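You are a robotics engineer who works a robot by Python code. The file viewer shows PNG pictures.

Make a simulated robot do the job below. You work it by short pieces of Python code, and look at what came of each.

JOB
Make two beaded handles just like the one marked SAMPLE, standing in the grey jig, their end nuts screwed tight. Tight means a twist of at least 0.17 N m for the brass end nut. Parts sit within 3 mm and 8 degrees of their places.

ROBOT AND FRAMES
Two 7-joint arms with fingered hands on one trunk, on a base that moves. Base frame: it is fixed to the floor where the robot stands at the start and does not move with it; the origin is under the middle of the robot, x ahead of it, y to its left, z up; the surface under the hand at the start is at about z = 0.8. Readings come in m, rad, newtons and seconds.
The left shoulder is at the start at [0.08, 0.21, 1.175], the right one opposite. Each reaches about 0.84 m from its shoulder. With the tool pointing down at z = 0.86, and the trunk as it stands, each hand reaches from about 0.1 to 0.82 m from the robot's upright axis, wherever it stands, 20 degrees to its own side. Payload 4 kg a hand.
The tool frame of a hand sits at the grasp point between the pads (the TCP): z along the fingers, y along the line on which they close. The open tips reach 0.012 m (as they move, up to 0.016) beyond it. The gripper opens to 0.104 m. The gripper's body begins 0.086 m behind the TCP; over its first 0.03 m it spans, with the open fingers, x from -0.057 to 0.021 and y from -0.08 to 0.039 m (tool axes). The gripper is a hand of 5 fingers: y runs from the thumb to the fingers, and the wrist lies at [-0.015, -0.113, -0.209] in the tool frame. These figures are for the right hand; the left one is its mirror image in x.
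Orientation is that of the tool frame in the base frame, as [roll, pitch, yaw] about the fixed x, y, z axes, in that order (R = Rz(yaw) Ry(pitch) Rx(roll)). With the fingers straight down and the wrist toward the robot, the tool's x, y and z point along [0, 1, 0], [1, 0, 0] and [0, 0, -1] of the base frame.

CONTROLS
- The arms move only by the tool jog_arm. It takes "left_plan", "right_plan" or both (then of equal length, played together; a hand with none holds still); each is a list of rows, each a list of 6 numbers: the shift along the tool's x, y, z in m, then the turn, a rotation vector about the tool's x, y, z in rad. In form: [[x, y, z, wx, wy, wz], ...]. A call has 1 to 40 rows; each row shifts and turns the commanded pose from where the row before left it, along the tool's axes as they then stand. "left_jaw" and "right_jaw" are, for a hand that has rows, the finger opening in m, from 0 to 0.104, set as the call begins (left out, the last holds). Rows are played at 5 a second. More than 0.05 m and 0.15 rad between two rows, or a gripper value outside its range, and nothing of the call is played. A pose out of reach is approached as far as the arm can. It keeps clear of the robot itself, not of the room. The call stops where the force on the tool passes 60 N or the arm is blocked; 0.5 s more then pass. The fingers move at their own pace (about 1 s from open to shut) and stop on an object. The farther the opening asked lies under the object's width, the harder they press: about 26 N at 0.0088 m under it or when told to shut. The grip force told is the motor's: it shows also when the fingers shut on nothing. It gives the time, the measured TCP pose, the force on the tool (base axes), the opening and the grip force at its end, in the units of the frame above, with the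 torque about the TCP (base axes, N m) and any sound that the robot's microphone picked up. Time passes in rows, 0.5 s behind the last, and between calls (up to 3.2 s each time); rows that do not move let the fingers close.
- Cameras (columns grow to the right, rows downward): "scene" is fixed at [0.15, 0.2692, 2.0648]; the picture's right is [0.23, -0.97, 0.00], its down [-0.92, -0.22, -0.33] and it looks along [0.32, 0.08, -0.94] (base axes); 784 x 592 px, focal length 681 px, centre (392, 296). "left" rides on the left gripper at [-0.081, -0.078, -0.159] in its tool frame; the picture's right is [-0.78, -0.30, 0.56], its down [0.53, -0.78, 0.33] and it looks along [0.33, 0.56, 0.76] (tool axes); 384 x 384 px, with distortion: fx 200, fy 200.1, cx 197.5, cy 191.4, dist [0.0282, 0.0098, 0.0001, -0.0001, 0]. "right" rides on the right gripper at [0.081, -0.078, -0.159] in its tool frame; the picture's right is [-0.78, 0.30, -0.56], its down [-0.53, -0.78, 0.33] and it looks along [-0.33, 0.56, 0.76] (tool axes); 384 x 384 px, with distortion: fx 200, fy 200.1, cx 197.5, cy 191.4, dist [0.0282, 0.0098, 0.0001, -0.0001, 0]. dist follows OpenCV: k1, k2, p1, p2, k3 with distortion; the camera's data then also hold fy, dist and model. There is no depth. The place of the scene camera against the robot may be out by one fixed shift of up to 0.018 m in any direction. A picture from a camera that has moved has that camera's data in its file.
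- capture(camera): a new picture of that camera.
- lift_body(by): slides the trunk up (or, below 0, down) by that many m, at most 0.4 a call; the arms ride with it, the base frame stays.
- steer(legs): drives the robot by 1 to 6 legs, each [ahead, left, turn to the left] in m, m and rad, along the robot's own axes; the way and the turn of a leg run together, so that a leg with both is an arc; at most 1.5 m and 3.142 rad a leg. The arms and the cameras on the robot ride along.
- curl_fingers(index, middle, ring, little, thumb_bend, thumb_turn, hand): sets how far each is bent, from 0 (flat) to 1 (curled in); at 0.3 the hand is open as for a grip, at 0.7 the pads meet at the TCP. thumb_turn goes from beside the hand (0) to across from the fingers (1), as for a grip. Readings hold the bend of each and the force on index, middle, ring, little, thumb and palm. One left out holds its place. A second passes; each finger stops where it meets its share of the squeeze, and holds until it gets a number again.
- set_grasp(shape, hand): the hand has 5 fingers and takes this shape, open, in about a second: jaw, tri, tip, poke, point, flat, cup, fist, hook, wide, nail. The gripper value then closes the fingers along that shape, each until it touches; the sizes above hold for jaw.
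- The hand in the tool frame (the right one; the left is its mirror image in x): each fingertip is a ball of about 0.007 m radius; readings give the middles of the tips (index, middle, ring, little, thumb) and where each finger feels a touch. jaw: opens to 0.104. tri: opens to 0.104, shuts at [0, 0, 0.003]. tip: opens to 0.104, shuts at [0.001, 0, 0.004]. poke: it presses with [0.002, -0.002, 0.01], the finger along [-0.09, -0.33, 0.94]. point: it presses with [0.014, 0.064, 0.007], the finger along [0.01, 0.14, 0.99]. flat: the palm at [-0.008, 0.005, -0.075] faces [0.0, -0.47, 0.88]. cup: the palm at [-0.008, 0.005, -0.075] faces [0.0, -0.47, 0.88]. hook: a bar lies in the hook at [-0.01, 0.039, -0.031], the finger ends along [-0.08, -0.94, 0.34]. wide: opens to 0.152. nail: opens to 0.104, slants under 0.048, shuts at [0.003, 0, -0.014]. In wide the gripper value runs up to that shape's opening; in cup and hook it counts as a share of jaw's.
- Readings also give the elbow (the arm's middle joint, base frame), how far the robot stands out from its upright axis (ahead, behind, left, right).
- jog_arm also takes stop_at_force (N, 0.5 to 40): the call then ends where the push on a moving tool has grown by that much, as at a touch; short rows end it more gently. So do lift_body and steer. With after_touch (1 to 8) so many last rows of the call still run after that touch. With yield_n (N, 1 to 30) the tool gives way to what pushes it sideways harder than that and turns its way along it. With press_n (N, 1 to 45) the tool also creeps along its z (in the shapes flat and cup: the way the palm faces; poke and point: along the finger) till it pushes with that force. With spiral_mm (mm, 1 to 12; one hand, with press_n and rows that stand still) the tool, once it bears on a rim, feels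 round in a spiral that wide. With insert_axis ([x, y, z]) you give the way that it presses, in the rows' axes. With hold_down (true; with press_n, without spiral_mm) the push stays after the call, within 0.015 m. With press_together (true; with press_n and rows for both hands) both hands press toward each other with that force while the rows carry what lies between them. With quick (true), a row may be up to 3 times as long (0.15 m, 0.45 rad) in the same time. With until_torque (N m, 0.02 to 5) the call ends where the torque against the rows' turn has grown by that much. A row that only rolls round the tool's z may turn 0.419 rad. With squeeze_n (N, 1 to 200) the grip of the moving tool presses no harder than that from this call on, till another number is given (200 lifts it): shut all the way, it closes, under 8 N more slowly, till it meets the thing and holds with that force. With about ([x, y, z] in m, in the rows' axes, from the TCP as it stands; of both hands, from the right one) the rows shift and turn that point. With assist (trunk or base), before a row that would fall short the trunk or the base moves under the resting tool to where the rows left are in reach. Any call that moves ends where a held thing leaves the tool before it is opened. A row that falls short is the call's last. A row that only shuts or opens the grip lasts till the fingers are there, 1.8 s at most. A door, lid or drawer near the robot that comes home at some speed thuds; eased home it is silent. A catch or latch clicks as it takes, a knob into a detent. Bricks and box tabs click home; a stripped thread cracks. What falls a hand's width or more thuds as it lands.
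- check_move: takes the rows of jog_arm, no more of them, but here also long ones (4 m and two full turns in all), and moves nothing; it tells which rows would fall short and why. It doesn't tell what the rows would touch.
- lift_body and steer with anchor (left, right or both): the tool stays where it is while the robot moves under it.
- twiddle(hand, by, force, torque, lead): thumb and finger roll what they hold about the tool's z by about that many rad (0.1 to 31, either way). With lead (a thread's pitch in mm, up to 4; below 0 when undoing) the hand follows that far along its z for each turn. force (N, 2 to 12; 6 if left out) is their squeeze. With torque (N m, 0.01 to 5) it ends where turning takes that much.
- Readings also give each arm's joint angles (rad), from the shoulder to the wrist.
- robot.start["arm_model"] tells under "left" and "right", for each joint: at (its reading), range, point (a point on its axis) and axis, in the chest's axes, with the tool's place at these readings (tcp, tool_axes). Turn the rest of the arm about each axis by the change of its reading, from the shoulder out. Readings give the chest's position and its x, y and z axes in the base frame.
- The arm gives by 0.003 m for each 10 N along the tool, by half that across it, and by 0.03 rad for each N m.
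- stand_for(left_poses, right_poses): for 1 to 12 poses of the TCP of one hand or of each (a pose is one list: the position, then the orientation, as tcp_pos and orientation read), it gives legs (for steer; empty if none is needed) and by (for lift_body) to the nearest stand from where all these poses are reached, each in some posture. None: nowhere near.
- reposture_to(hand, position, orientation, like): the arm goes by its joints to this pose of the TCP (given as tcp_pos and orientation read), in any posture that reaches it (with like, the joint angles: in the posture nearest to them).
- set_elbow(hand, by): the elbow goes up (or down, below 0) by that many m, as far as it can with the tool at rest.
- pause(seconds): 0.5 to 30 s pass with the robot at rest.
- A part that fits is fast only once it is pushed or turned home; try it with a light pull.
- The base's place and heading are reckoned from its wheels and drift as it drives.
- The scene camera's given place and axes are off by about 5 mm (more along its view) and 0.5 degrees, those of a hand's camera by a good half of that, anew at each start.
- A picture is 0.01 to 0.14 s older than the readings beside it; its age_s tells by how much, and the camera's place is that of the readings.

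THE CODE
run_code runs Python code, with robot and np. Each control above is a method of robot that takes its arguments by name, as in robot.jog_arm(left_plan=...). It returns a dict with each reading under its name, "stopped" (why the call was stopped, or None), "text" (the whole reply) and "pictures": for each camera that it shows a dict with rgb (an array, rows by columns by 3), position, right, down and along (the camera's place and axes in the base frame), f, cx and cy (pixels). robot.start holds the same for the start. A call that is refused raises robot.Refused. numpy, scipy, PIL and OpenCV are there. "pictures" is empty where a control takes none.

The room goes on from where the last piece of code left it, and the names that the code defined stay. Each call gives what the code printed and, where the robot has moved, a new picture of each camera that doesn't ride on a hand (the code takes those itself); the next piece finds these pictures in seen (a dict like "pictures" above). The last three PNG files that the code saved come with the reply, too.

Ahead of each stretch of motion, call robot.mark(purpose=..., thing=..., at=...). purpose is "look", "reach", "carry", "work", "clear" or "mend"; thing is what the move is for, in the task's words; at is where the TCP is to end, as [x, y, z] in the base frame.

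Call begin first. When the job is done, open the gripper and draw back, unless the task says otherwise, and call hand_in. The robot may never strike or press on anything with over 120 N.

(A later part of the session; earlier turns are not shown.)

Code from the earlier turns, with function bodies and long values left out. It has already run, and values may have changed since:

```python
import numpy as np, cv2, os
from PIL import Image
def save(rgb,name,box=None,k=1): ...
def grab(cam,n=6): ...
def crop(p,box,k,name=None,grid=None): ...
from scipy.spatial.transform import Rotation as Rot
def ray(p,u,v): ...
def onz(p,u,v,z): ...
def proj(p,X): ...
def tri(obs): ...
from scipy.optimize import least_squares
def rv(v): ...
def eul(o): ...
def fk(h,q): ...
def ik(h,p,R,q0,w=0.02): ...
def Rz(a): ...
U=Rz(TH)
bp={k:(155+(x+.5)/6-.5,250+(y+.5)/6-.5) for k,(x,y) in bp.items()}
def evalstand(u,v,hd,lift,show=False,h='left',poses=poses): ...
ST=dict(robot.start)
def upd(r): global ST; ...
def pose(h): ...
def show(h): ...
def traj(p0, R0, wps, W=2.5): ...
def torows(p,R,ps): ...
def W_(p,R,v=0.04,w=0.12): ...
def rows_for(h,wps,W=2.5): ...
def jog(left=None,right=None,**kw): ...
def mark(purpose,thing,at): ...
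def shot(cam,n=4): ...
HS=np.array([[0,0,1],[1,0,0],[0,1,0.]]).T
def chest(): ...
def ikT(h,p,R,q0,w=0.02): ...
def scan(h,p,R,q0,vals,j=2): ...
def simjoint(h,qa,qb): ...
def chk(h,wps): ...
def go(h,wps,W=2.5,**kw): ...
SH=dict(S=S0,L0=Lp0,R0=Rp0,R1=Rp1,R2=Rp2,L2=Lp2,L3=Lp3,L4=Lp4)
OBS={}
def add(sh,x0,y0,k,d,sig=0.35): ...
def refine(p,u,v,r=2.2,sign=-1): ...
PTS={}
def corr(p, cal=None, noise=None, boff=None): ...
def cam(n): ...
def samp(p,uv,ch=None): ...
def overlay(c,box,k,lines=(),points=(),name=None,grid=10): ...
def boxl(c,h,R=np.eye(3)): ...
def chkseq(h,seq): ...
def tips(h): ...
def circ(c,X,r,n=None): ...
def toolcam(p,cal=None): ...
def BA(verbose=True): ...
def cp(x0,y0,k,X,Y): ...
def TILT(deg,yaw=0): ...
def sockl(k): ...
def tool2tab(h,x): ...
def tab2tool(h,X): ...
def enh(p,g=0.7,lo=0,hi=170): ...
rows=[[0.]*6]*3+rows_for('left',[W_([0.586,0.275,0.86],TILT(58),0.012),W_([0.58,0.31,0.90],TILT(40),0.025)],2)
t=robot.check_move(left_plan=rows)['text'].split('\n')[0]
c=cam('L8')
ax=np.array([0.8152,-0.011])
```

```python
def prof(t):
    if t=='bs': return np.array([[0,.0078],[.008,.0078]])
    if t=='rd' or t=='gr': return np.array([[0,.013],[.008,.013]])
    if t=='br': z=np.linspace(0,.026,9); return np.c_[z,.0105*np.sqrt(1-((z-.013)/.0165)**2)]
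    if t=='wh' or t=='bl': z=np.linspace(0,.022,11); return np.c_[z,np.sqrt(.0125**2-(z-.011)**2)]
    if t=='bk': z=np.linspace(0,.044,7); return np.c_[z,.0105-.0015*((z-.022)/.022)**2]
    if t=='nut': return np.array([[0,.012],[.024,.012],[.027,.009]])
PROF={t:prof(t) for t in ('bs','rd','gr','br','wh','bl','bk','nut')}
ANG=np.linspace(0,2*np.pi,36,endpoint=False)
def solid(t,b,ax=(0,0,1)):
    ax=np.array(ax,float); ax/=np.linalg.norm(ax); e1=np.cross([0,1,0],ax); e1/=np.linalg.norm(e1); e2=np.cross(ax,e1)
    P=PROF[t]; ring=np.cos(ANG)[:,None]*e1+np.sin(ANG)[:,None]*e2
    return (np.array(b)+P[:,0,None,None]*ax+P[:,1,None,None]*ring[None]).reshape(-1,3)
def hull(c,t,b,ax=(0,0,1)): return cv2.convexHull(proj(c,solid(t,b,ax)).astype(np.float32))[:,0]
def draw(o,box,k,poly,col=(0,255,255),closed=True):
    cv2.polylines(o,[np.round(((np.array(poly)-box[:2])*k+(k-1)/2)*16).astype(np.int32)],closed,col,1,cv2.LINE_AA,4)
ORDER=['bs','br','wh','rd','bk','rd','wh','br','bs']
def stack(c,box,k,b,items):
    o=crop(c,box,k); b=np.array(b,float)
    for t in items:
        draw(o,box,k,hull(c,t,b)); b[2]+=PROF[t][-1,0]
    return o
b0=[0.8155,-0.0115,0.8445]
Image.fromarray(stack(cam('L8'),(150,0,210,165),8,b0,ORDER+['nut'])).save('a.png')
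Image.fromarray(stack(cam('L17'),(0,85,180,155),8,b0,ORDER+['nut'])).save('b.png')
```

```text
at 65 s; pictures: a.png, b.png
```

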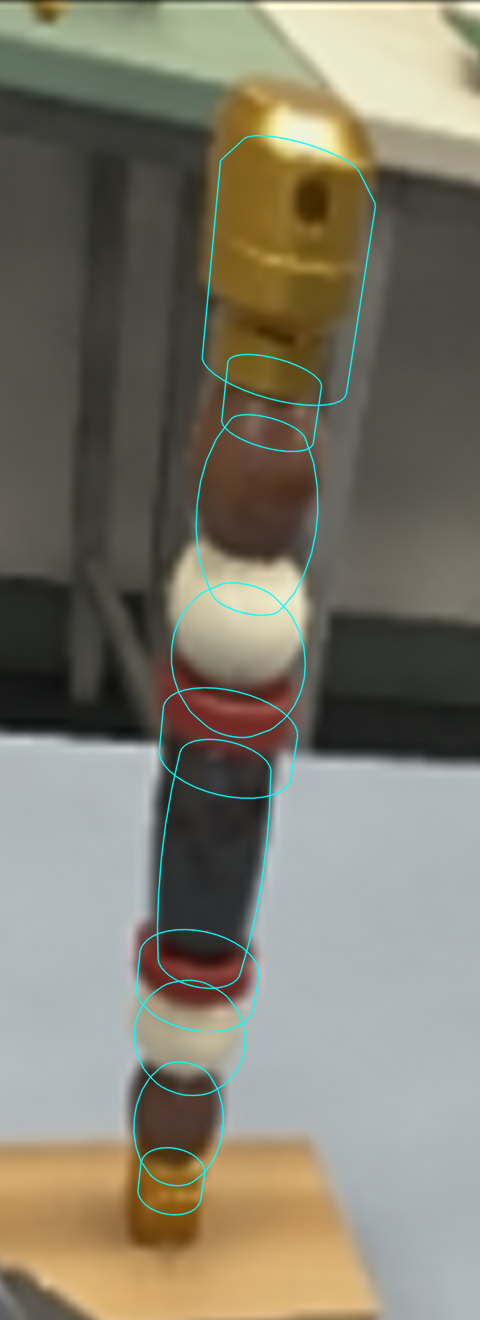

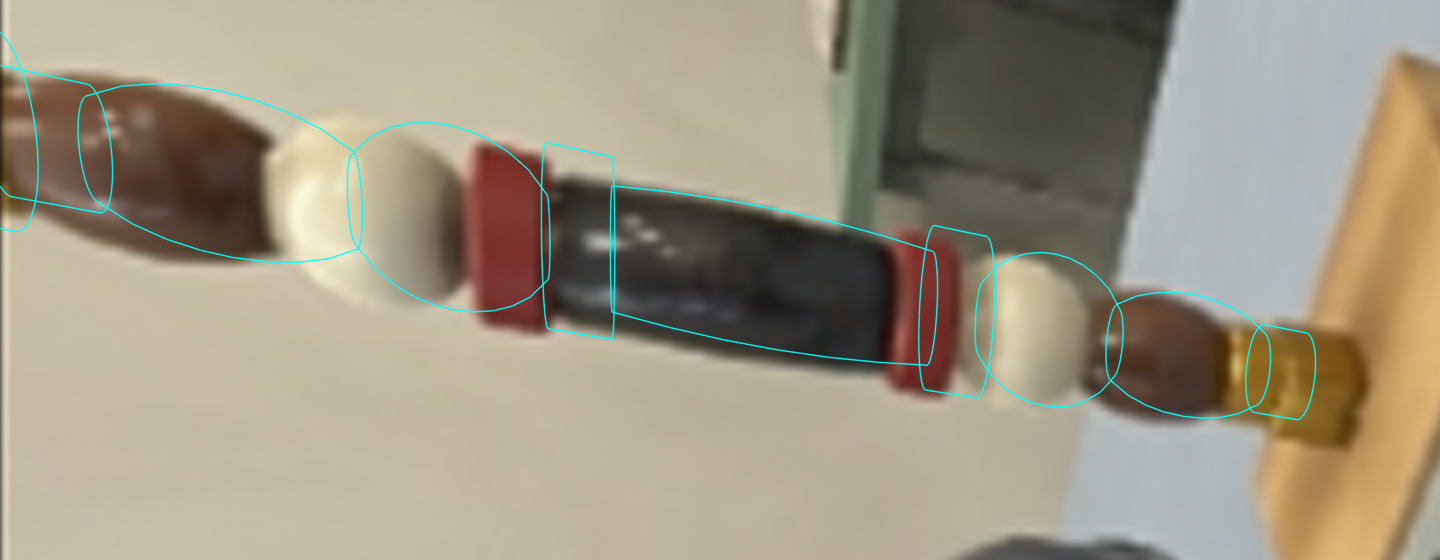

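```python
def onaxis(c,uv,ax):
    o,d=ray(c,*uv); t=((np.array(ax)-o[:2])@d[:2])/(d[:2]@d[:2]); return (o+t*d)
zs=[onaxis(cam('L17'),cp(0,85,8,*xy),[0.8155,-0.011])[2] for xy in [(1352,390),(1275,378),(1228,370),(1090,345),(952,318),(895,310),(552,245),(468,232),(272,195),(15,145)]]
print(np.round(zs,4),np.round(np.diff(zs)*1000,1))
def autoadd(s,names,r_mm,sign,sig=0.3,maxd=2.0):
    c=cam(s); out=[]
    for n in names:
        X=PTS[n]; uv=proj(c,X)[0]
        if not(8<uv[0]<c['rgb'].shape[1]-10 and 8<uv[1]<c['rgb'].shape[0]-10): continue
        r=max(2.2,np.linalg.norm(proj(c,X+r_mm*1e-3*c['right'])[0]-uv)); a=refine(SH[s],*uv,min(r,6.5),sign); d=np.hypot(*(a-uv))
        if d<maxd: OBS[(s,n)]=(*a,sig)
        out.append((n,round(float(d),1)))
    print(s,out)
for s,ns in dict(L9=[],L12=['screwR'],L16=['screwR'],L21=['screwM'],L24=['screwM'],L8=['screwR']).items(): autoadd(s,ns,6,1,0.4)
a=crop(SH['L24'],(190,90,350,285),5,None,10); b=crop(SH['L24'],(50,260,200,384),5,None,10)
Image.fromarray(np.hstack([a,np.pad(b,((0,a.shape[0]-b.shape[0]),(0,0),(0,0)))])).save('a.png')
crop(SH['L17'],(110,200,285,384),5,'b.png',10);
```

```text
[0.8341 0.8492 0.858  0.8825 0.9049 0.9136 0.9599 0.9699 0.9913 1.0158] [15.1  8.8 24.5 22.4  8.7 46.3 10.  21.4 24.5]
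L9 []
L12 [('screwR', 1.7)]
L16 [('screwR', 0.5)]
L21 [('screwM', 3.0)]
L24 [('screwM', 1.9)]
L8 [('screwR', 0.2)]
at 65 s; pictures: a.png, b.png
```

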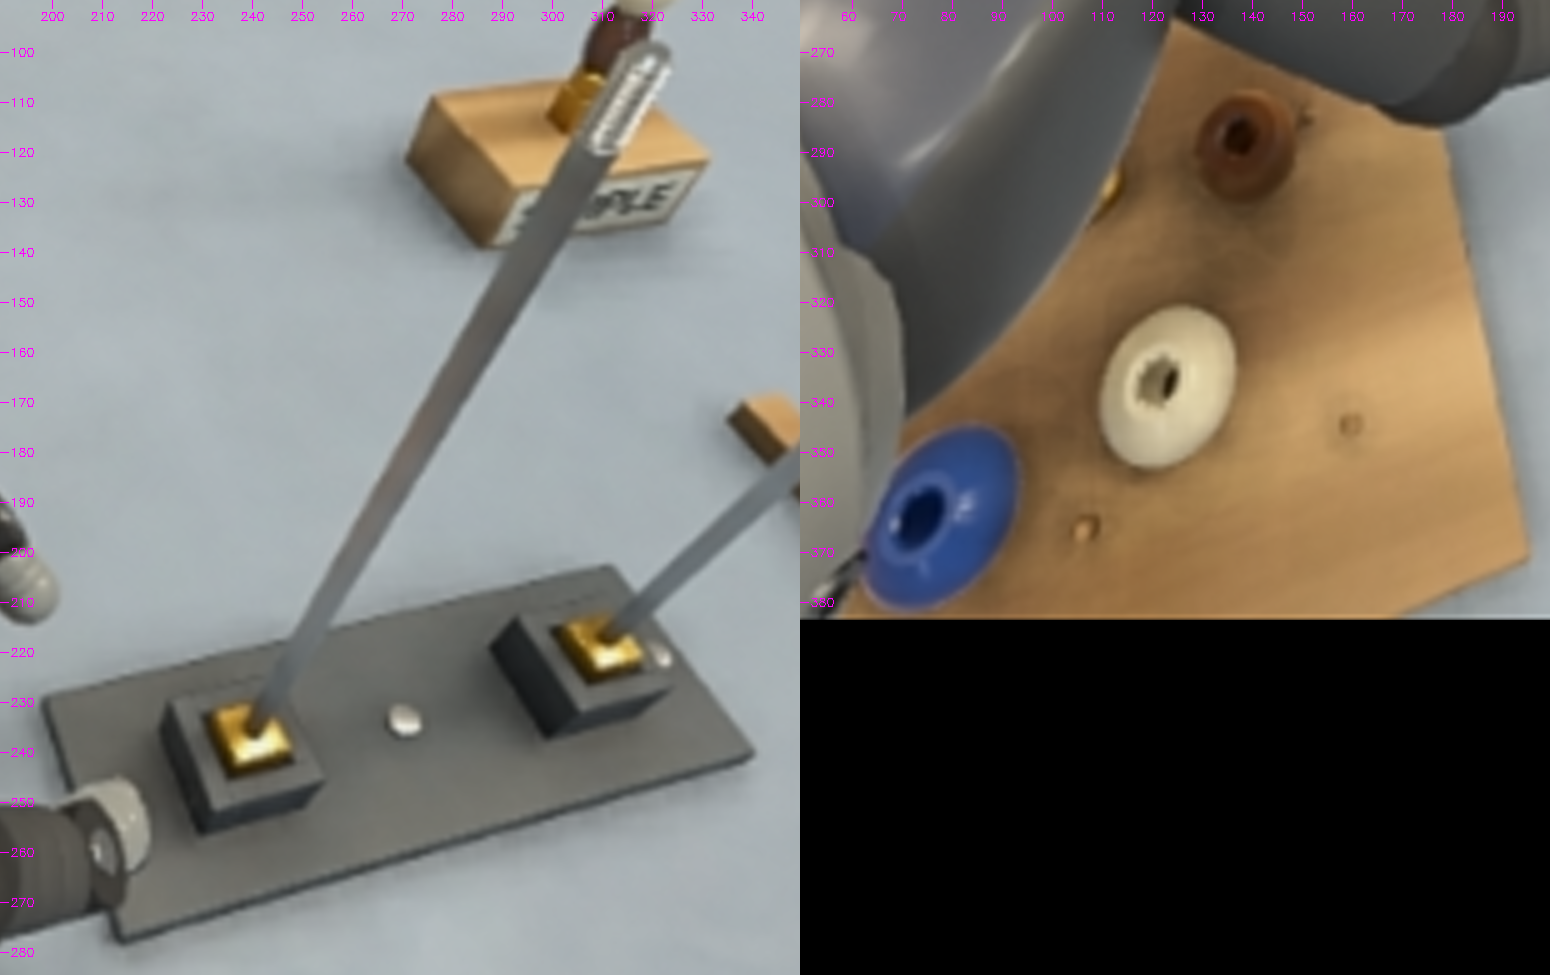

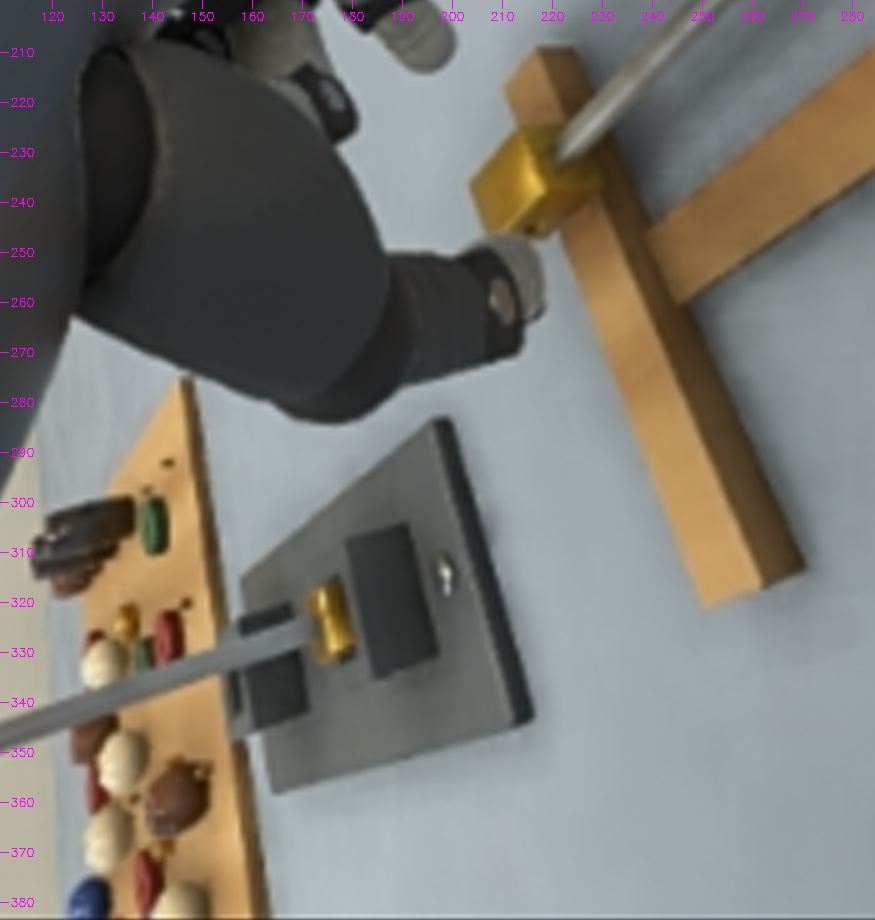

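```python
add('L24',190,90,5,dict(screwM=(404,719),jigFL=(45,697),jigNL=(121,938),jigNR=(754,752),jigFR=(610,565),smpFL=(433,95),smpNR=(711,158),smpNL=(518,189),rackFL=(734,402),tipL=(652,52),baseL=(256,729),baseR=(606,637)),0.45)
add('L24',50,260,5,dict(br4=(439,134),wh4=(357,383),bl2=(120,514),trayNR=(730,557)),0.4)
add('L17',110,200,5,dict(jigFR=(437,419),jigNR=(513,724),jigNL=(273,794),jigFL=(240,579),screwR=(444,572),trayFR=(183,378),rackNL=(705,607),rackNR=(762,589),rackFL=(504,89)),0.45)
add('L17',60,60,3,dict(smpFR=(346,96),smpNR=(384,189),rbFL=(733,110),rbFR=(774,61)),0.6)
add('L16',150,0,3.5,dict(tipR=(402,127),smpFL=(242,347),smpFR=(403,317),smpNR=(466,384),smpNL=(291,423),jigFR=(316,745),jigNR=(401,916),baseR=(247,829)),0.6)
add('R16',10,320,7,dict(tipR=(60,166),jigFR=(923,156),trayFR=(679,132),screwR=(866,307)),0.7)
add('S',420,275,12,dict(tipR=(303,184),baseR=(217,566)),0.35)
add('L20',0,0,2.5,dict(tipR=(886,245),baseR=(597,526),jigNR=(647,592),trayFR=(230,362),gr1=(70,392),rd2=(59,479),smpFL=(568,311),smpNL=(589,358),rackNL=(727,575)),0.6)
add('L9',120,60,4,dict(smpFL=(202,183),smpFR=(405,148),smpNR=(461,233),smpNL=(239,274),rackNL=(565,779),rackNR=(620,758),rackFL=(425,490)),0.5)
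add('L21',160,205,11,dict(screwM=(728,428)),0.6)
crop(SH['S24'],(365,280,455,335),12,'a.png',5)
a=refine(SH['S24'],378,290,2.2,1); print(a)
OBS[('S','tipL')]=(*a,0.5)
BA()
for n in ('tipR','tipL','baseR','baseL','screwM','screwR','trayFR','trayNR','jigFR','br4','wh4','rd2','bs2','bk2'): print(n,PTS.get(n))
```

```text
(np.float64(377.03513500789325), np.float64(290.59731045690086))
scene [ 3.2 -8.8 11.4 -4.6  2.4  9. ] +- [3.3 3.7 1.4 2.9 2.5 1.1]
left [ 0.1  2.   0.6  4.1  3.  -7.5] +- [0.5 0.5 0.5 1.4 1.5 1.1]
right [ 0.4  1.8  3.4  0.9 -3.3  2.4] +- [1.3 1.1 1.  2.  2.9 2. ]
boff {0: array([ 0.0014,  0.004 , -0.0055])}
L0 33 rms 0.29 [] [-0.1  0.5 -1.   1.6  1.9  1. ]
L12 1 rms 0.70 [] [ 0.2  0.5 -0.   0.3 -0.1  0.1]
L16 9 rms 0.45 [] [ 0.1 -0.2  0.6 -0.5 -0.2  0. ]
L17 13 rms 0.92 [('smpNR', np.float64(3.0))] [-0.3 -0.4  0.3  0.2 -0.4  0.3]
L2 28 rms 0.29 [] [ 0.3 -0.5  0.3 -1.4 -1.2 -0.9]
L20 9 rms 1.00 [('rackNL', np.float64(1.5)), ('smpFL', np.float64(1.1)), ('smpNL', np.float64(1.7)), ('trayFR', np.float64(1.0))] [-0.5 -0.  -0.2 -1.6  0.2  1.4]
L21 1 rms 0.74 [] [ 0.2  0.1  0.   0.1 -0.1  0.2]
L24 15 rms 0.40 [('rackFL', np.float64(1.1))] [-0.3  0.7  0.   0.1 -0.3  0.5]
L3 21 rms 0.24 [] [ 0.2 -0.2 -0.3  1.2  0.9 -0.7]
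L4 11 rms 0.37 [] [ 0.3  0.4  0.   0.8  0.  -1.3]
L5 12 rms 0.32 [] [-0.3  0.1 -0.3 -0.5  0.1  0.3]
L8 1 rms 0.67 [] [ 0.2 -0.5  0.  -0.8 -0.4 -0.1]
L9 7 rms 0.34 [] [-0.2  0.  -0.1  0.1  0.5  0.1]
R0 12 rms 0.38 [] [ 0.1 -0.5 -0.1 -2.4 -0.2 -0.5]
R1 16 rms 0.41 [] [-0.4  0.   0.1 -0.   1.2  0.8]
R16 4 rms 0.53 [] [ 0.1  0.1  0.2  2.  -0.  -0.6]
R2 9 rms 0.69 [('smpNL', np.float64(1.3))] [ 0.1 -0.1  0.1  0.4 -0.3 -0.3]
S 56 rms 0.20 [] 
tipR [0.5853 0.1353 1.0174]
tipL [0.5858 0.245  1.0162]
baseR [0.5859 0.1352 0.8341]
baseL None
screwM [0.5851 0.1904 0.8109]
screwR [0.5851 0.1019 0.8096]
trayFR [0.7159 0.3345 0.8068]
trayNR [0.4758 0.3355 0.806 ]
jigFR [0.6197 0.0903 0.8057]
br4 [0.5599 0.3784 0.8329]
wh4 [0.522  0.3973 0.8311]
rd2 [0.615  0.3932 0.8188]
bs2 [0.5658 0.4145 0.8169]
bk2 [0.6856 0.4648 0.8545]
at 65 s; pictures: a.png
```

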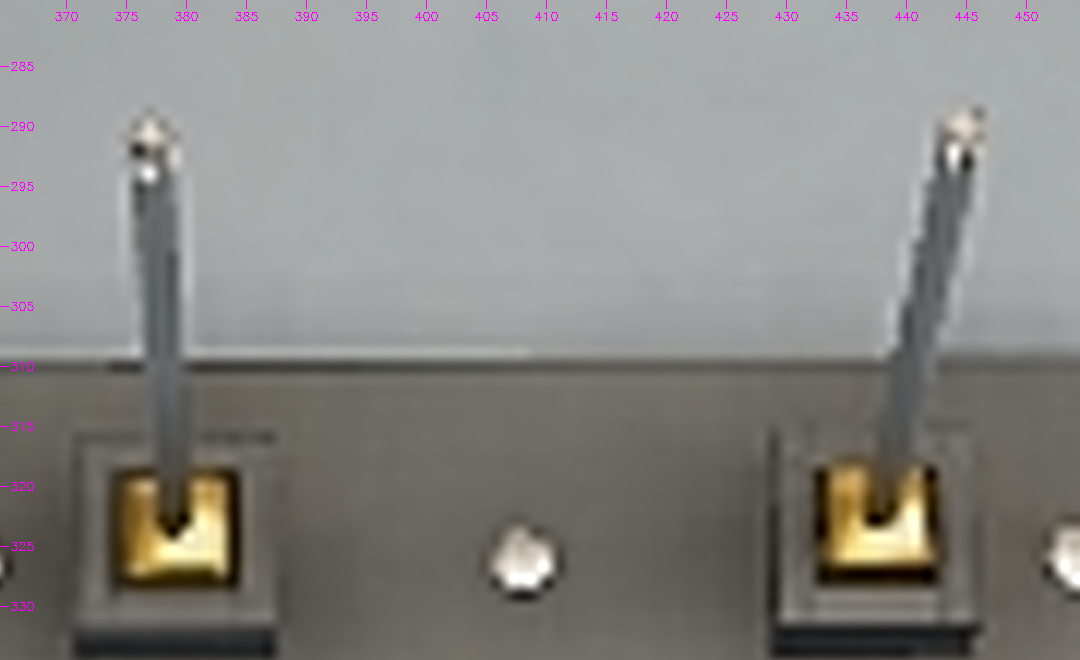

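```python
ZT=0.808
HT=dict(bs=.0085,rd=.0095,gr=.0095,br=.024,wh=.022,bl=.022,bk=.046,nut=.027)
PROF['bs']=np.array([[0,.008],[.0085,.008]]); PROF['rd']=PROF['gr']=np.array([[0,.0125],[.0095,.0125]])
z=np.linspace(0,.024,9); PROF['br']=np.c_[z,.0105*np.sqrt(1-((z-.012)/.016)**2)]
z=np.linspace(0,.046,7); PROF['bk']=np.c_[z,.011-.0015*((z-.023)/.023)**2]
cS=cam('S')
BEAD={k:onz(cS,*OBS[('S',k)][:2],ZT+HT[k[:2]])[:2] for k in bp}
pinpx=[(826,171),(979,170),(196,352),(352,350),(664,348),(819,347),(976,346),(178,530),(336,531),(497,529),(654,529),(967,527),(158,716),(320,714),(484,713),(642,713),(803,714),(965,712)]
PINS=np.array([onz(cS,*cp(155,250,6,*xy),ZT+.002)[:2] for xy in pinpx]); print(np.round(PINS,3).tolist())
box=(155,255,345,395); o=crop(cS,box,5)
for k,b in BEAD.items():
    draw(o,box,5,hull(cS,k[:2],[*b,ZT])); x,y=(proj(cS,[*b,ZT])[0]-box[:2])*5; cv2.putText(o,k,(int(x)+30,int(y)+10),0,0.55,(0,0,0),2)
Image.fromarray(o).save('a.png')
GZ=dict(bs=.0075,rd=.0075,br=.012,wh=.011,bk=.026)   # height of the fingertips' middles over the bead's foot
def handpts(g):
    a=g/2+.007; P=[]
    def seg(p,q,r0,r1,n=5):
        for t in np.linspace(0,1,n): P.append([*(np.array(p)*(1-t)+np.array(q)*t),r0*(1-t)+r1*t])
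    seg([0,a,.003],[0,a+.012,-.013],.0075,.0085); seg([0,a+.012,-.013],[0,.046,-.033],.0085,.009); seg([0,.046,-.033],[-.006,.03,-.08],.009,.01)
    seg([0,-a,.003],[0,-a-.014,-.016],.008,.009); seg([0,-a-.014,-.016],[0,-.052,-.045],.009,.012); seg([0,-.052,-.045],[0,-.035,-.08],.014,.022)
    for x,zz in ((.009,-.034),(.027,-.04),(.043,-.048)): seg([x,.025,zz],[x,-.004,zz-.006],.009,.009)
    return np.array(P)
def clearance(k,yaw,left,extra=.012):
    t=k[:2]; H=handpts(2*PROF[t][:,1].max()+extra); R=TILT(0,yaw); X=H[:,:3]@R.T+[*BEAD[k],ZT+GZ[t]+.003]; best=(1,None)
    for j in left:
        if j==k: continue
        d=np.hypot(*(X[:,:2]-BEAD[j]).T); P=PROF[j[:2]]; zz=np.linspace(0,P[-1,0],8); rr=np.interp(zz,P[:,0],P[:,1])
        m=(np.hypot(np.clip(d[:,None]-rr,0,None),X[:,2:3]-ZT-zz)-H[:,3:4]).min()
        if m<best[0]: best=(m,j)
    pin=min((np.hypot(np.hypot(*(X[:,:2]-p).T),X[:,2]-ZT-.003)-H[:,3]-.0015).min() for p in PINS)
    return best[0],best[1],pin
YS=list(range(-60,76,15)); print('   ',YS)
for k in sorted(BEAD):
    if k[:2] in GZ: print(k,np.round(BEAD[k],3),' '.join('%3d/%2d'%(min(99,c[0]*1000),min(20,c[2]*1000)) for c in [clearance(k,y,BEAD) for y in YS]))
```

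```text
[[0.685, 0.415], [0.685, 0.365], [0.625, 0.614], [0.626, 0.565], [0.625, 0.464], [0.625, 0.415], [0.625, 0.364], [0.566, 0.615], [0.566, 0.565], [0.566, 0.514], [0.565, 0.465], [0.565, 0.366], [0.506, 0.616], [0.507, 0.565], [0.506, 0.514], [0.506, 0.465], [0.505, 0.415], [0.505, 0.365]]
    [-60, -45, -30, -15, 0, 15, 30, 45, 60, 75]
bk1 [0.686 0.514]   7/20  16/20  23/20  19/20  17/20  19/20  23/20  15/20   6/20  -2/20
bk2 [0.686 0.465]   7/20  16/20  17/20  17/20  19/20  18/20  14/20  14/20   6/20  -2/20
br1 [0.686 0.602]   1/20   8/20  15/20  15/20   9/20   6/20   6/20   7/20   1/20  -6/20
br2 [0.686 0.564]   1/20   8/20   5/20   5/20   8/20  13/20  14/20   8/20   1/20  -6/20
br3 [0.599 0.561]   2/18   4/12   9/ 7  12/ 4   5/ 1   1/ 1   0/ 4   2/ 9   7/15  12/20
br4 [0.56  0.378]   4/ 4  -1/ 6  -5/ 8  -3/11   1/15   8/18  12/17   7/14   2/11   0/ 8
bs1 [0.638 0.482]  -8/14  -4/19  -7/18  -7/14  -1/ 9   2/ 5  -4/ 0  -2/-4   0/-4   0/ 0
bs2 [0.566 0.415]  -2/20   0/20   4/20   4/20   2/20  -1/20  -1/20   3/20  -4/20  -8/16
bs3 [0.551 0.448]  -3/16   0/18   4/14   0/13  -5/ 9  -8/ 4  -7/ 0  -2/-4   1/-2   5/ 1
bs4 [0.513 0.578]   8/ 9   5/12   7/16  12/13  13/10   7/ 6   0/ 3  -5/ 0  -7/-1  -7/ 0
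rd1 [0.638 0.582]  14/ 1   5/ 6  -1/12  -2/17   3/12  -4/ 7  -7/ 2  -3/-2   5/-3  11/ 0
rd2 [0.615 0.393]   8/ 0  11/ 5   7/11   4/18   1/17   1/12   5/ 6  13/ 0   9/-3   3/-2
rd3 [0.578 0.603]  -5/ 1   0/ 0   1/ 1  -3/ 5  -2/ 9   3/11  11/14  16/11  11/ 5  10/ 4
rd4 [0.534 0.485]  -2/ 7   1/ 4   7/ 2   0/ 6  -4/10  -2/ 4   3/ 0   4/ 1   0/ 6  -1/13
wh1 [0.626 0.514]  -3/20   0/20   6/20   1/20  -3/20   1/20   0/20   2/20   8/20   5/16
wh2 [0.582 0.487]   5/ 0   5/ 2   8/ 7   3/13   0/16   1/10   0/ 4   2/ 0   7/ 0  11/ 3
wh3 [0.555 0.54 ]   6/ 0   9/ 4  12/ 9  14/15   5/20  -1/15  -2/ 9   2/ 3   9/ 0   9/ 0
wh4 [0.522 0.397]  -3/ 0  -2/-1  -6/ 1  -5/ 6   2/11   5/17   5/12   9/ 7   5/ 4  -1/ 5
at 65 s; pictures: a.png
```

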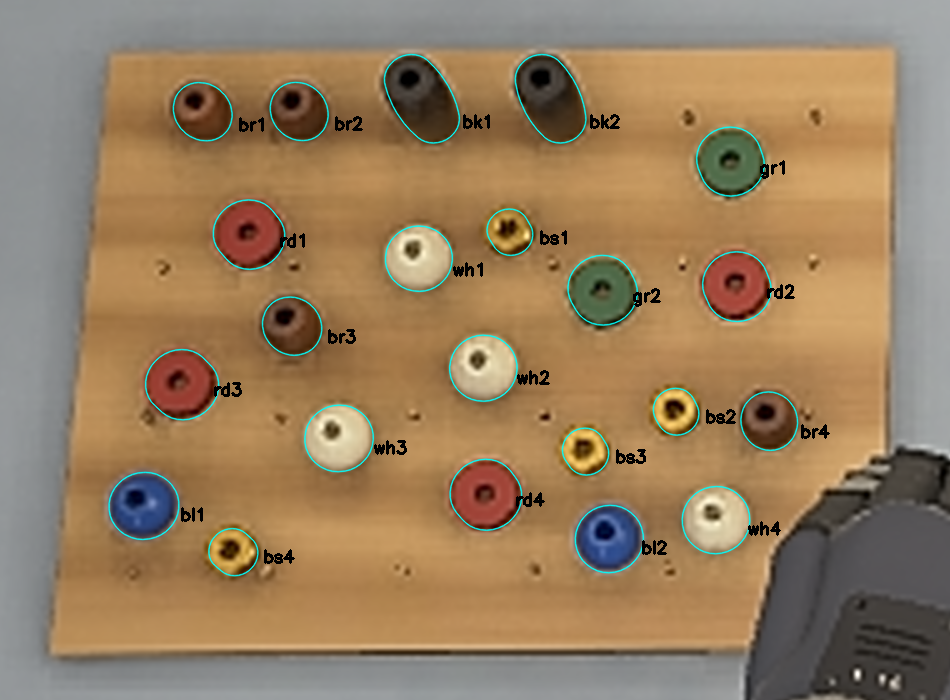

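```python
import functools
@functools.lru_cache(None)
def pairc(k,j,y): return clearance(k,y,[j])[0]
@functools.lru_cache(None)
def pinc(k,y): return clearance(k,y,[])[2]
YS=list(range(-30,46,5))
def besty(k,left):
    o=[]
    for y in YS:
        c=min(pairc(k,j,y) for j in left if j!=k); c=min(c,pinc(k,y)+.003)
        o.append((-np.exp(-c/.004)-abs(y-5)*0.0015,y,c))
    return max(o)
beam=[(0,(),frozenset(BEAD))]
for t in ORDER*2:
    nb={}
    for s,seq,left in beam:
        for k in left:
            if k[:2]==t:
                sc,y,c=besty(k,left); key=left-{k}
                if key not in nb or nb[key][0]<s+sc: nb[key]=(s+sc,seq+((k,y,round(c*1000)),),key)
    beam=sorted(nb.values(),key=lambda x:-x[0])[:60]
PLAN=beam[0][1]; print(PLAN)
def ikL(p,R,q0,lift,h='left',w=0.02):
    q,e,m,P=ikT(h,np.array(p)-[0,0,lift],R,q0,w); return q,e,m,P+[0,0,lift]
for lift in (0.05,0.12):
    print(lift)
    for nm,p,R in [('br1',[.686,.602,.823],TILT(0,-15)),('bs4',[.513,.578,.818],TILT(0,0)),('wh4',[.522,.397,.82],TILT(0,20)),('bk2',[.686,.465,.84],TILT(0,0)),('topR',[.586,.135,1.04],TILT(0,0)),('topR-25',[.586,.135,1.04],TILT(0,-25)),('topL',[.586,.245,1.04],TILT(0,0))]:
        q,e,m,P=ikL(p,R,[0.7,1.0,-1.2,1.6,0.7,-1.4,0.6],lift); print(' ',nm,np.round(q,2),round(e,3),round(m,2),np.round(P[3],2))
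```

```text
(('bs4', -5, 14), ('br4', 30, 12), ('wh2', -30, 9), ('rd4', 0, 14), ('bk2', 5, 20), ('rd3', 40, 16), ('wh4', -10, 11), ('br2', 20, 15), ('bs2', 10, 13), ('bs3', -30, 7), ('br3', -30, 11), ('wh3', 5, 22), ('rd1', -20, 17), ('bk1', 5, 18), ('rd2', -30, 11), ('wh1', 5, 22), ('br1', 5, 31), ('bs1', -10, 16))
0.05
  br1 [ 0.87  0.92 -0.63  0.69  0.98 -1.06 -0.89] 0.0 0.66 [0.31 0.51 1.03]
  bs4 [ 0.85  0.28  0.02  1.55  0.48 -1.39 -0.84] 0.0 0.61 [0.21 0.38 0.93]
  wh4 [ 0.41 -0.07 -0.23  1.92 -0.12 -1.21  0.17] 0.0 0.65 [0.13 0.32 0.93]
  bk2 [ 0.81  0.66 -0.76  1.25  0.5  -1.1  -0.09] 0.0 0.9 [0.28 0.47 0.98]
  topR [ 0.34  1.6  -1.51  1.76  0.98 -1.52  1.42] 0.0 0.48 [0.45 0.45 1.23]
  topR-25 [ 0.48  1.46 -1.39  1.78  1.02 -1.34  0.86] 0.0 0.67 [0.43 0.48 1.19]
  topL [ 0.73  1.55 -1.46  1.92  0.99 -1.44  1.2 ] 0.0 0.57 [0.38 0.54 1.22]
0.12
  br1 [ 0.75  0.91 -0.43  0.41  0.94 -0.92 -1.12] 0.0 0.38 [0.33 0.49 1.1 ]
  bs4 [ 0.72  0.23  0.18  1.37  0.48 -1.21 -0.98] 0.0 0.8 [0.21 0.36 1.  ]
  wh4 [ 0.56 -0.13 -0.34  1.73 -0.14 -0.96  0.16] 0.0 0.84 [0.12 0.31 1.  ]
  bk2 [ 0.75  0.58 -0.7   1.08  0.47 -0.91 -0.18] 0.0 1.05 [0.27 0.44 1.04]
  topR [ 0.35  1.43 -1.62  1.75  0.78 -1.46  1.46] 0.0 0.55 [0.44 0.45 1.25]
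  topR-25 [ 0.5   1.27 -1.49  1.77  0.81 -1.26  0.86] 0.0 0.75 [0.41 0.48 1.2 ]
  topL [ 0.75  1.32 -1.57  1.91  0.74 -1.4   1.19] 0.0 0.61 [0.37 0.54 1.22]
at 65 s; pictures: none, as the robot has not moved
```

```python
c,C=chest(); lift=0.08; c=c+[0,0,lift]; qa=np.array(ST['left_joint angles'])
def ikj(h,p,R,q0,v,c,C,j=2):
    pc=C.T@(U@np.array(p)-c); Rc=C.T@U@R
    def f(q):
        a,B,_=fk(h,q); return np.r_[(a-pc)*10,Rot.from_matrix(B@Rc.T).as_rotvec()*3,q[j]-v]
    r=least_squares(f,np.array(q0,float)); return r.x,r.cost
def pathinfo(qa,q,c,C):
    X=np.array([U.T@(C@fk('left',qa+(q-qa)*t)[0]+c) for t in np.linspace(0,1,31)])
    d=X[-1]-X[0]; tt=np.clip((X-X[0])@d/(d@d),0,1); dev=np.linalg.norm(X-X[0]-tt[:,None]*d,axis=1).max()
    return X,dev
for tgt in ([0.5,0.56,0.90],[0.48,0.52,0.94],[0.46,0.48,0.96],[0.44,0.45,0.95],[0.5,0.45,0.93]):
    for v in (-1.0,-0.4,0.2,0.8):
        q,cst=ikj('left',tgt,TILT(0,-5),[0.7,0.4,v,1.9,0.4,-1.4,-0.3],v,c,C)
        X,dev=pathinfo(qa,q,c,C); print(tgt,np.round(q,2),round(cst,4),'minz',np.round(X[X[:,2].argmin()],3),'minv',np.round(X[X[:,1].argmin()],3),'dev',round(dev,2))
```

```text
[0.5, 0.56, 0.9] [ 1.63  0.47 -1.    1.71  0.78 -1.4  -0.57] 0.0 minz [0.422 0.275 0.818] minv [0.48  0.218 0.857] dev 0.22
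[0.5, 0.56, 0.9] [ 1.19  0.33 -0.4   1.71  0.6  -1.54 -0.74] 0.0 minz [0.421 0.3   0.805] minv [0.452 0.282 0.816] dev 0.22
[0.5, 0.56, 0.9] [ 0.7   0.31  0.2   1.71  0.47 -1.62 -0.87] 0.0 minz [0.441 0.341 0.804] minv [0.577 0.307 0.981] dev 0.19
[0.5, 0.56, 0.9] [ 0.24  0.4   0.8   1.71  0.29 -1.69 -1.04] 0.0 minz [0.468 0.394 0.814] minv [0.577 0.307 0.981] dev 0.15
[0.48, 0.52, 0.94] [ 1.66  0.42 -1.    1.93  0.73 -1.55 -0.47] 0.0 minz [0.414 0.271 0.835] minv [0.465 0.216 0.882] dev 0.22
[0.48, 0.52, 0.94] [ 1.18  0.28 -0.4   1.93  0.58 -1.68 -0.63] 0.0 minz [0.412 0.3   0.827] minv [0.439 0.274 0.846] dev 0.21
[0.48, 0.52, 0.94] [ 0.66  0.26  0.2   1.93  0.47 -1.75 -0.75] 0.0 minz [0.43  0.333 0.832] minv [0.577 0.307 0.981] dev 0.18
[0.48, 0.52, 0.94] [ 0.15  0.35  0.8   1.93  0.31 -1.82 -0.92] 0.0 minz [0.46  0.371 0.846] minv [0.577 0.307 0.981] dev 0.14
[0.46, 0.48, 0.96] [ 1.66  0.31 -1.    2.1   0.66 -1.67 -0.42] 0.0 minz [0.407 0.289 0.842] minv [0.439 0.216 0.889] dev 0.22
[0.46, 0.48, 0.96] [ 1.15  0.2  -0.4   2.1   0.54 -1.77 -0.56] 0.0 minz [0.403 0.297 0.84 ] minv [0.421 0.269 0.862] dev 0.2
[0.46, 0.48, 0.96] [ 0.6   0.19  0.2   2.1   0.46 -1.82 -0.66] 0.0 minz [0.425 0.328 0.85 ] minv [0.577 0.307 0.981] dev 0.17
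[0.46, 0.48, 0.96] [ 0.06  0.25  0.8   2.1   0.35 -1.87 -0.79] 0.0 minz [0.454 0.356 0.869] minv [0.577 0.307 0.981] dev 0.13
[0.44, 0.45, 0.95] [ 1.72  0.08 -1.    2.21  0.51 -1.73 -0.57] 0.0 minz [0.377 0.299 0.83 ] minv [0.404 0.23  0.87 ] dev 0.22
[0.44, 0.45, 0.95] [ 1.14  0.05 -0.4   2.21  0.48 -1.75 -0.61] 0.0 minz [0.39  0.31  0.839] minv [0.402 0.279 0.861] dev 0.19
[0.44, 0.45, 0.95] [ 0.55  0.04  0.2   2.21  0.46 -1.76 -0.63] 0.0 minz [0.414 0.332 0.855] minv [0.577 0.307 0.981] dev 0.15
[0.44, 0.45, 0.95] [-0.03  0.06  0.8   2.21  0.44 -1.78 -0.66] 0.0 minz [0.448 0.357 0.88 ] minv [0.577 0.307 0.981] dev 0.1
[0.5, 0.45, 0.93] [ 1.48  0.24 -1.    2.02  0.51 -1.54 -0.37] 0.0 minz [0.398 0.28  0.824] minv [0.437 0.207 0.863] dev 0.24
[0.5, 0.45, 0.93] [ 0.96  0.15 -0.4   2.02  0.42 -1.6  -0.49] 0.0 minz [0.403 0.29  0.823] minv [0.427 0.263 0.84 ] dev 0.21
[0.5, 0.45, 0.93] [ 0.4   0.14  0.2   2.02  0.37 -1.64 -0.57] 0.0 minz [0.43  0.32  0.834] minv [0.577 0.307 0.981] dev 0.17
[0.5, 0.45, 0.93] [-0.14  0.2   0.8   2.02  0.29 -1.67 -0.67] 0.0 minz [0.466 0.352 0.856] minv [0.577 0.307 0.981] dev 0.12
at 65 s; pictures: none, as the robot has not moved
```

```python
mark('reach','first brass bead',[0.513,0.578,0.82])
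r=upd(robot.lift_body(by=0.08)); show('left'); show('right')
rl=rows_for('left',[W_([0.45,0.47,0.93],TILT(0,-5),0.02,0.07)])
rr=rows_for('right',[W_([0.585,0.06,0.944],HS,0.035,0.1)])
n=max(len(rl),len(rr)); print(len(rl),len(rr))
t=robot.check_move(left_plan=rl+[[0.]*6]*(n-len(rl)),right_plan=rr+[[0.]*6]*(n-len(rr)))['text'].split('\n')[0]; print(t); assert t.startswith('every')
r=jog(left=rl,right=rr,left_jaw=0.028)
print(ST['left_joint angles'])
SH['L25']=shot('left',6); SH['R25']=shot('right',8)
TIP=dict(R=np.array([0.5855,0.1353,1.017]),L=np.array([0.5858,0.2452,1.017]))
overlay(cam('R25'),(0,120,264,384),3.5,[np.linspace(TIP[k],TIP[k]-[0,0,.183],10) for k in 'LR'],name='a.png',grid=20)
c,C=chest(); qa=np.array(ST['left_joint angles'])
for tgt in ([0.45,0.47,0.93],[0.48,0.53,0.93],[0.505,0.57,0.90]):
    for v in (-1.0,-0.4,0.2):
        q,cst=ikj('left',tgt,TILT(0,-5),[0.7,0.4,v,1.9,0.4,-1.4,-0.3],v,c,C)
        X,dev=pathinfo(qa,q,c,C); print(tgt,np.round(q,2),round(cst,4),'minz',np.round(X[X[:,2].argmin()],3),'minv',np.round(X[X[:,1].argmin()],3),'dev',round(dev,2))
```

```text
left t 66.9 stop None | tab [0.5802 0.3079 0.9775] rot [-39.76   0.18   0.36] F [0.2, 0.2, 0.4] T [0.02, 0.04, 0.0] gap 0.0352 gf 0.0 [0.0, 0.0, 0.0, 0.0, 0.0, 0.1]
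right t 66.9 stop None | tab [ 0.5393 -0.2896  1.0386] rot [ 87.69 -23.72 -23.39] F [-1.1, -0.2, 0.4] T [-0.02, -0.03, 0.0] gap 0.1038 gf 0.0 [0.0, 0.1, 0.0, 0.0, 0.0, 0.0]
14 13
every row is in reach
left t 70.6 stop None | tab [0.45   0.4717 0.9314] rot [-0.29  0.04 -4.81] F [0.0, 0.1, -0.5] T [-0.01, 0.05, 0.0] gap 0.0298 gf 0.1 [0.0, 0.0, 0.0, 0.1, 0.0, 0.0]
right t 70.6 stop None | tab [0.5828 0.0597 0.9441] rot [90.01 -0.07 -0.23] F [-0.5, 0.1, 0.2] T [0.02, 0.01, -0.03] gap 0.1035 gf 0.1 [0.0, 0.0, 0.0, 0.0, 0.0, 0.0]
[-1.094, -0.906, 1.368, 2.122, 0.906, -1.114, -0.002]
[0.45, 0.47, 0.93] [ 1.73  0.09 -1.    2.12  0.53 -1.66 -0.61] 0.0 minz [0.35  0.358 0.84 ] minv [0.413 0.305 0.872] dev 0.19
[0.45, 0.47, 0.93] [ 1.16  0.06 -0.4   2.12  0.49 -1.69 -0.66] 0.0 minz [0.36  0.378 0.845] minv [0.397 0.348 0.861] dev 0.16
[0.45, 0.47, 0.93] [ 0.58  0.05  0.2   2.12  0.47 -1.7  -0.69] 0.0 minz [0.379 0.407 0.857] minv [0.399 0.394 0.865] dev 0.12
[0.48, 0.53, 0.93] [ 1.67  0.41 -1.    1.89  0.74 -1.53 -0.51] 0.0 minz [0.383 0.354 0.844] minv [0.452 0.3   0.877] dev 0.18
[0.48, 0.53, 0.93] [ 1.2   0.27 -0.4   1.89  0.58 -1.66 -0.67] 0.0 minz [0.383 0.37  0.837] minv [0.428 0.349 0.852] dev 0.16
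[0.48, 0.53, 0.93] [ 0.68  0.26  0.2   1.89  0.47 -1.73 -0.79] 0.0 minz [0.394 0.409 0.841] minv [0.411 0.402 0.844] dev 0.12
[0.505, 0.57, 0.9] [ 1.62  0.51 -1.    1.67  0.8  -1.38 -0.56] 0.0 minz [0.395 0.353 0.834] minv [0.475 0.298 0.863] dev 0.19
[0.505, 0.57, 0.9] [ 1.19  0.36 -0.4   1.67  0.61 -1.54 -0.74] 0.0 minz [0.403 0.366 0.819] minv [0.435 0.354 0.826] dev 0.16
[0.505, 0.57, 0.9] [ 0.71  0.34  0.2   1.67  0.46 -1.62 -0.88] 0.0 minz [0.416 0.412 0.817] minv [0.424 0.412 0.818] dev 0.13
at 71 s; pictures: scene, a.png
```

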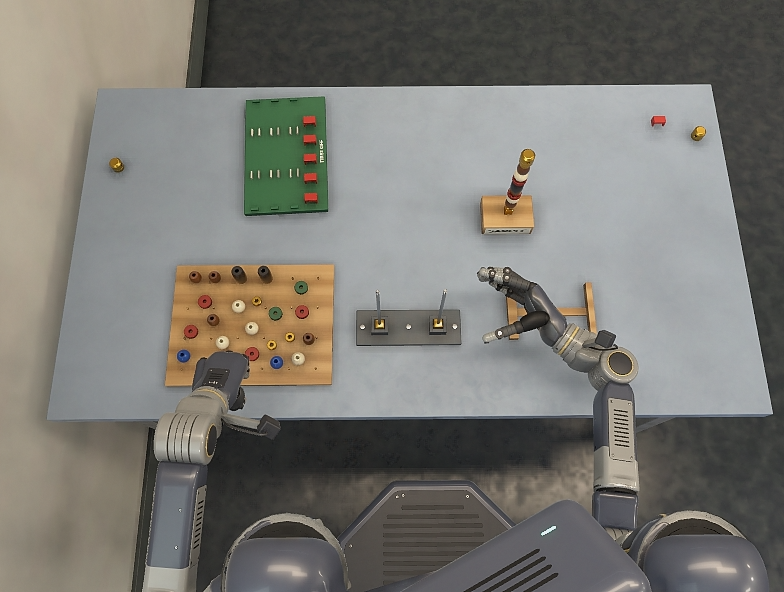

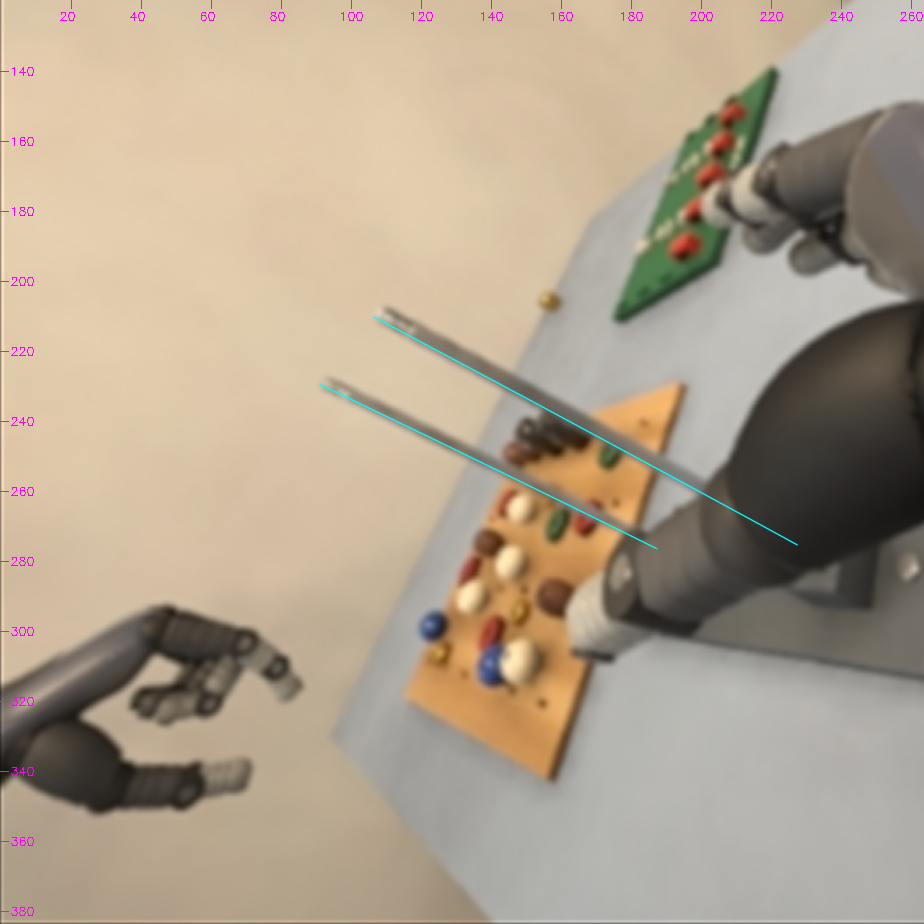

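```python
print(U.T@np.array(ST['left_elbow']))
r=upd(robot.set_elbow(hand='left',by=-0.115)); show('left'); print(ST['left_joint angles'],U.T@np.array(ST['left_elbow'])); print(r['text'].split('\n')[-1])
c,C=chest(); qa=np.array(ST['left_joint angles'])
for tgt in ([0.45,0.47,0.93],[0.48,0.53,0.93],[0.505,0.57,0.90]):
    for v in (-1.5,-1.0,-0.4,0.2):
        q,cst=ikj('left',tgt,TILT(0,-5),[0.7-v*0.7,0.5,v,1.9,0.4,-1.4,-0.3],v,c,C)
        X,dev=pathinfo(qa,q,c,C); print(tgt,np.round(q,2),round(cst,4),'minz',np.round(X[X[:,2].argmin()],3),'minv',np.round(X[X[:,1].argmin()],3),'dev',round(dev,2))
```

```text
[0.0474 0.5368 1.0772]
left t 72.1 stop None | tab [0.4503 0.4711 0.9314] rot [-0.4  -0.07 -4.7 ] F [-0.7, -0.5, -0.3] T [0.02, 0.01, -0.03] gap 0.0298 gf 0.1 [0.0, 0.1, 0.0, 0.1, 0.0, 0.0]
[-1.063, -0.243, 1.73, 2.122, 0.635, -1.581, -0.487] [0.1232 0.3815 0.9633]
chest axes: [[0.9732, 0.23, -0.0018], [-0.23, 0.9732, 0.0], [0.0017, 0.0004, 1.0]]
[0.45, 0.47, 0.93] [ 2.12  0.32 -1.5   2.12  0.67 -1.53 -0.43] 0.0 minz [0.448 0.424 0.915] minv [0.488 0.394 0.943] dev 0.1
[0.45, 0.47, 0.93] [ 1.75  0.09 -1.    2.12  0.53 -1.66 -0.62] 0.0 minz [0.431 0.425 0.901] minv [0.448 0.414 0.911] dev 0.06
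[0.45, 0.47, 0.93] [ 1.17  0.05 -0.4   2.12  0.5  -1.69 -0.67] 0.0 minz [0.428 0.433 0.901] minv [0.437 0.427 0.905] dev 0.05
[0.45, 0.47, 0.93] [ 0.59  0.05  0.2   2.12  0.48 -1.7  -0.7 ] 0.0 minz [0.43  0.443 0.905] minv [0.434 0.44  0.907] dev 0.04
[0.48, 0.53, 0.93] [ 1.91  0.81 -1.5   1.89  0.99 -1.21 -0.24] 0.0 minz [0.465 0.422 0.923] minv [0.562 0.359 1.003] dev 0.23
[0.48, 0.53, 0.93] [ 1.68  0.41 -1.    1.89  0.74 -1.53 -0.51] 0.0 minz [0.456 0.419 0.909] minv [0.496 0.398 0.928] dev 0.1
[0.48, 0.53, 0.93] [ 1.2   0.27 -0.4   1.89  0.59 -1.66 -0.68] 0.0 minz [0.448 0.428 0.898] minv [0.464 0.422 0.902] dev 0.06
[0.48, 0.53, 0.93] [ 0.68  0.26  0.2   1.89  0.48 -1.73 -0.79] 0.0 minz [0.445 0.441 0.893] minv [0.448 0.441 0.894] dev 0.05
[0.505, 0.57, 0.9] [ 1.81  0.87 -1.5   1.67  1.08 -1.07 -0.33] 0.0 minz [0.505 0.57  0.9  ] minv [0.581 0.346 0.996] dev 0.26
[0.505, 0.57, 0.9] [ 1.62  0.51 -1.    1.67  0.81 -1.38 -0.57] 0.0 minz [0.505 0.57  0.9  ] minv [0.522 0.392 0.922] dev 0.13
[0.505, 0.57, 0.9] [ 1.2   0.36 -0.4   1.67  0.62 -1.54 -0.75] 0.0 minz [0.472 0.422 0.886] minv [0.478 0.422 0.886] dev 0.08
[0.505, 0.57, 0.9] [ 0.72  0.34  0.2   1.67  0.47 -1.62 -0.89] 0.0 minz [0.466 0.447 0.874] minv [0.458 0.445 0.875] dev 0.07
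at 72 s; pictures: scene
```

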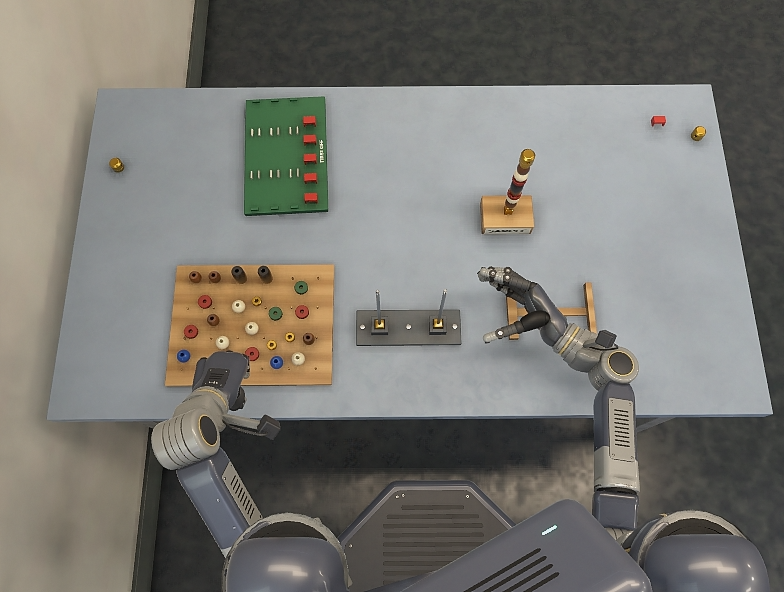

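```python
tgt=[0.508,0.572,0.895]
q,cst=ikj('left',tgt,TILT(0,-5),[1.4,0.45,-0.7,1.67,0.7,-1.45,-0.65],-0.7,c,C); X,dev=pathinfo(qa,q,c,C); print(q,X[:,2].min(),dev)
r=upd(robot.reposture_to(hand='left',position=[float(x) for x in U@tgt],orientation=[float(x) for x in Rot.from_matrix(U@TILT(0,-5)).as_euler('xyz')],like=[float(x) for x in q])); show('left'); print(ST['left_joint angles'],U.T@np.array(ST['left_elbow']))
print(chkseq('left',[([0.513,0.578,0.82],TILT(0,-5)),([0.513,0.578,0.88],TILT(0,-5)),([0.57,0.35,1.05],TILT(0,-15)),([0.586,0.135,1.05],TILT(0,-20)),([0.586,0.135,1.01],TILT(0,-20)),([0.586,0.135,1.05],TILT(0,-20)),([0.57,0.32,1.05],TILT(0,0)),([0.56,0.378,0.82],TILT(0,30))]))
SH['L26']=shot('left',6)
c=cam('L26'); box=(120,130,330,340); o=crop(c,box,4.5,None,20)
for k,b in BEAD.items(): draw(o,box,4.5,hull(c,k[:2],[*b,ZT]))
Image.fromarray(o).save('a.png')
```

```text
[ 1.4182  0.4097 -0.7     1.6493  0.6999 -1.4579 -0.6759] 0.892253090685258 0.09772767756624179
left t 77.1 stop None | tab [0.508  0.5724 0.8934] rot [-0.4  -0.07 -4.81] F [-0.2, -0.1, 0.1] T [0.04, 0.0, 0.03] gap 0.0298 gf 0.0 [0.0, 0.0, 0.0, 0.1, 0.1, 0.0]
[1.401, 0.396, -0.67, 1.658, 0.691, -1.468, -0.684] [0.1792 0.435  0.9728]
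every row is in reach
at 77 s; pictures: scene, a.png
```

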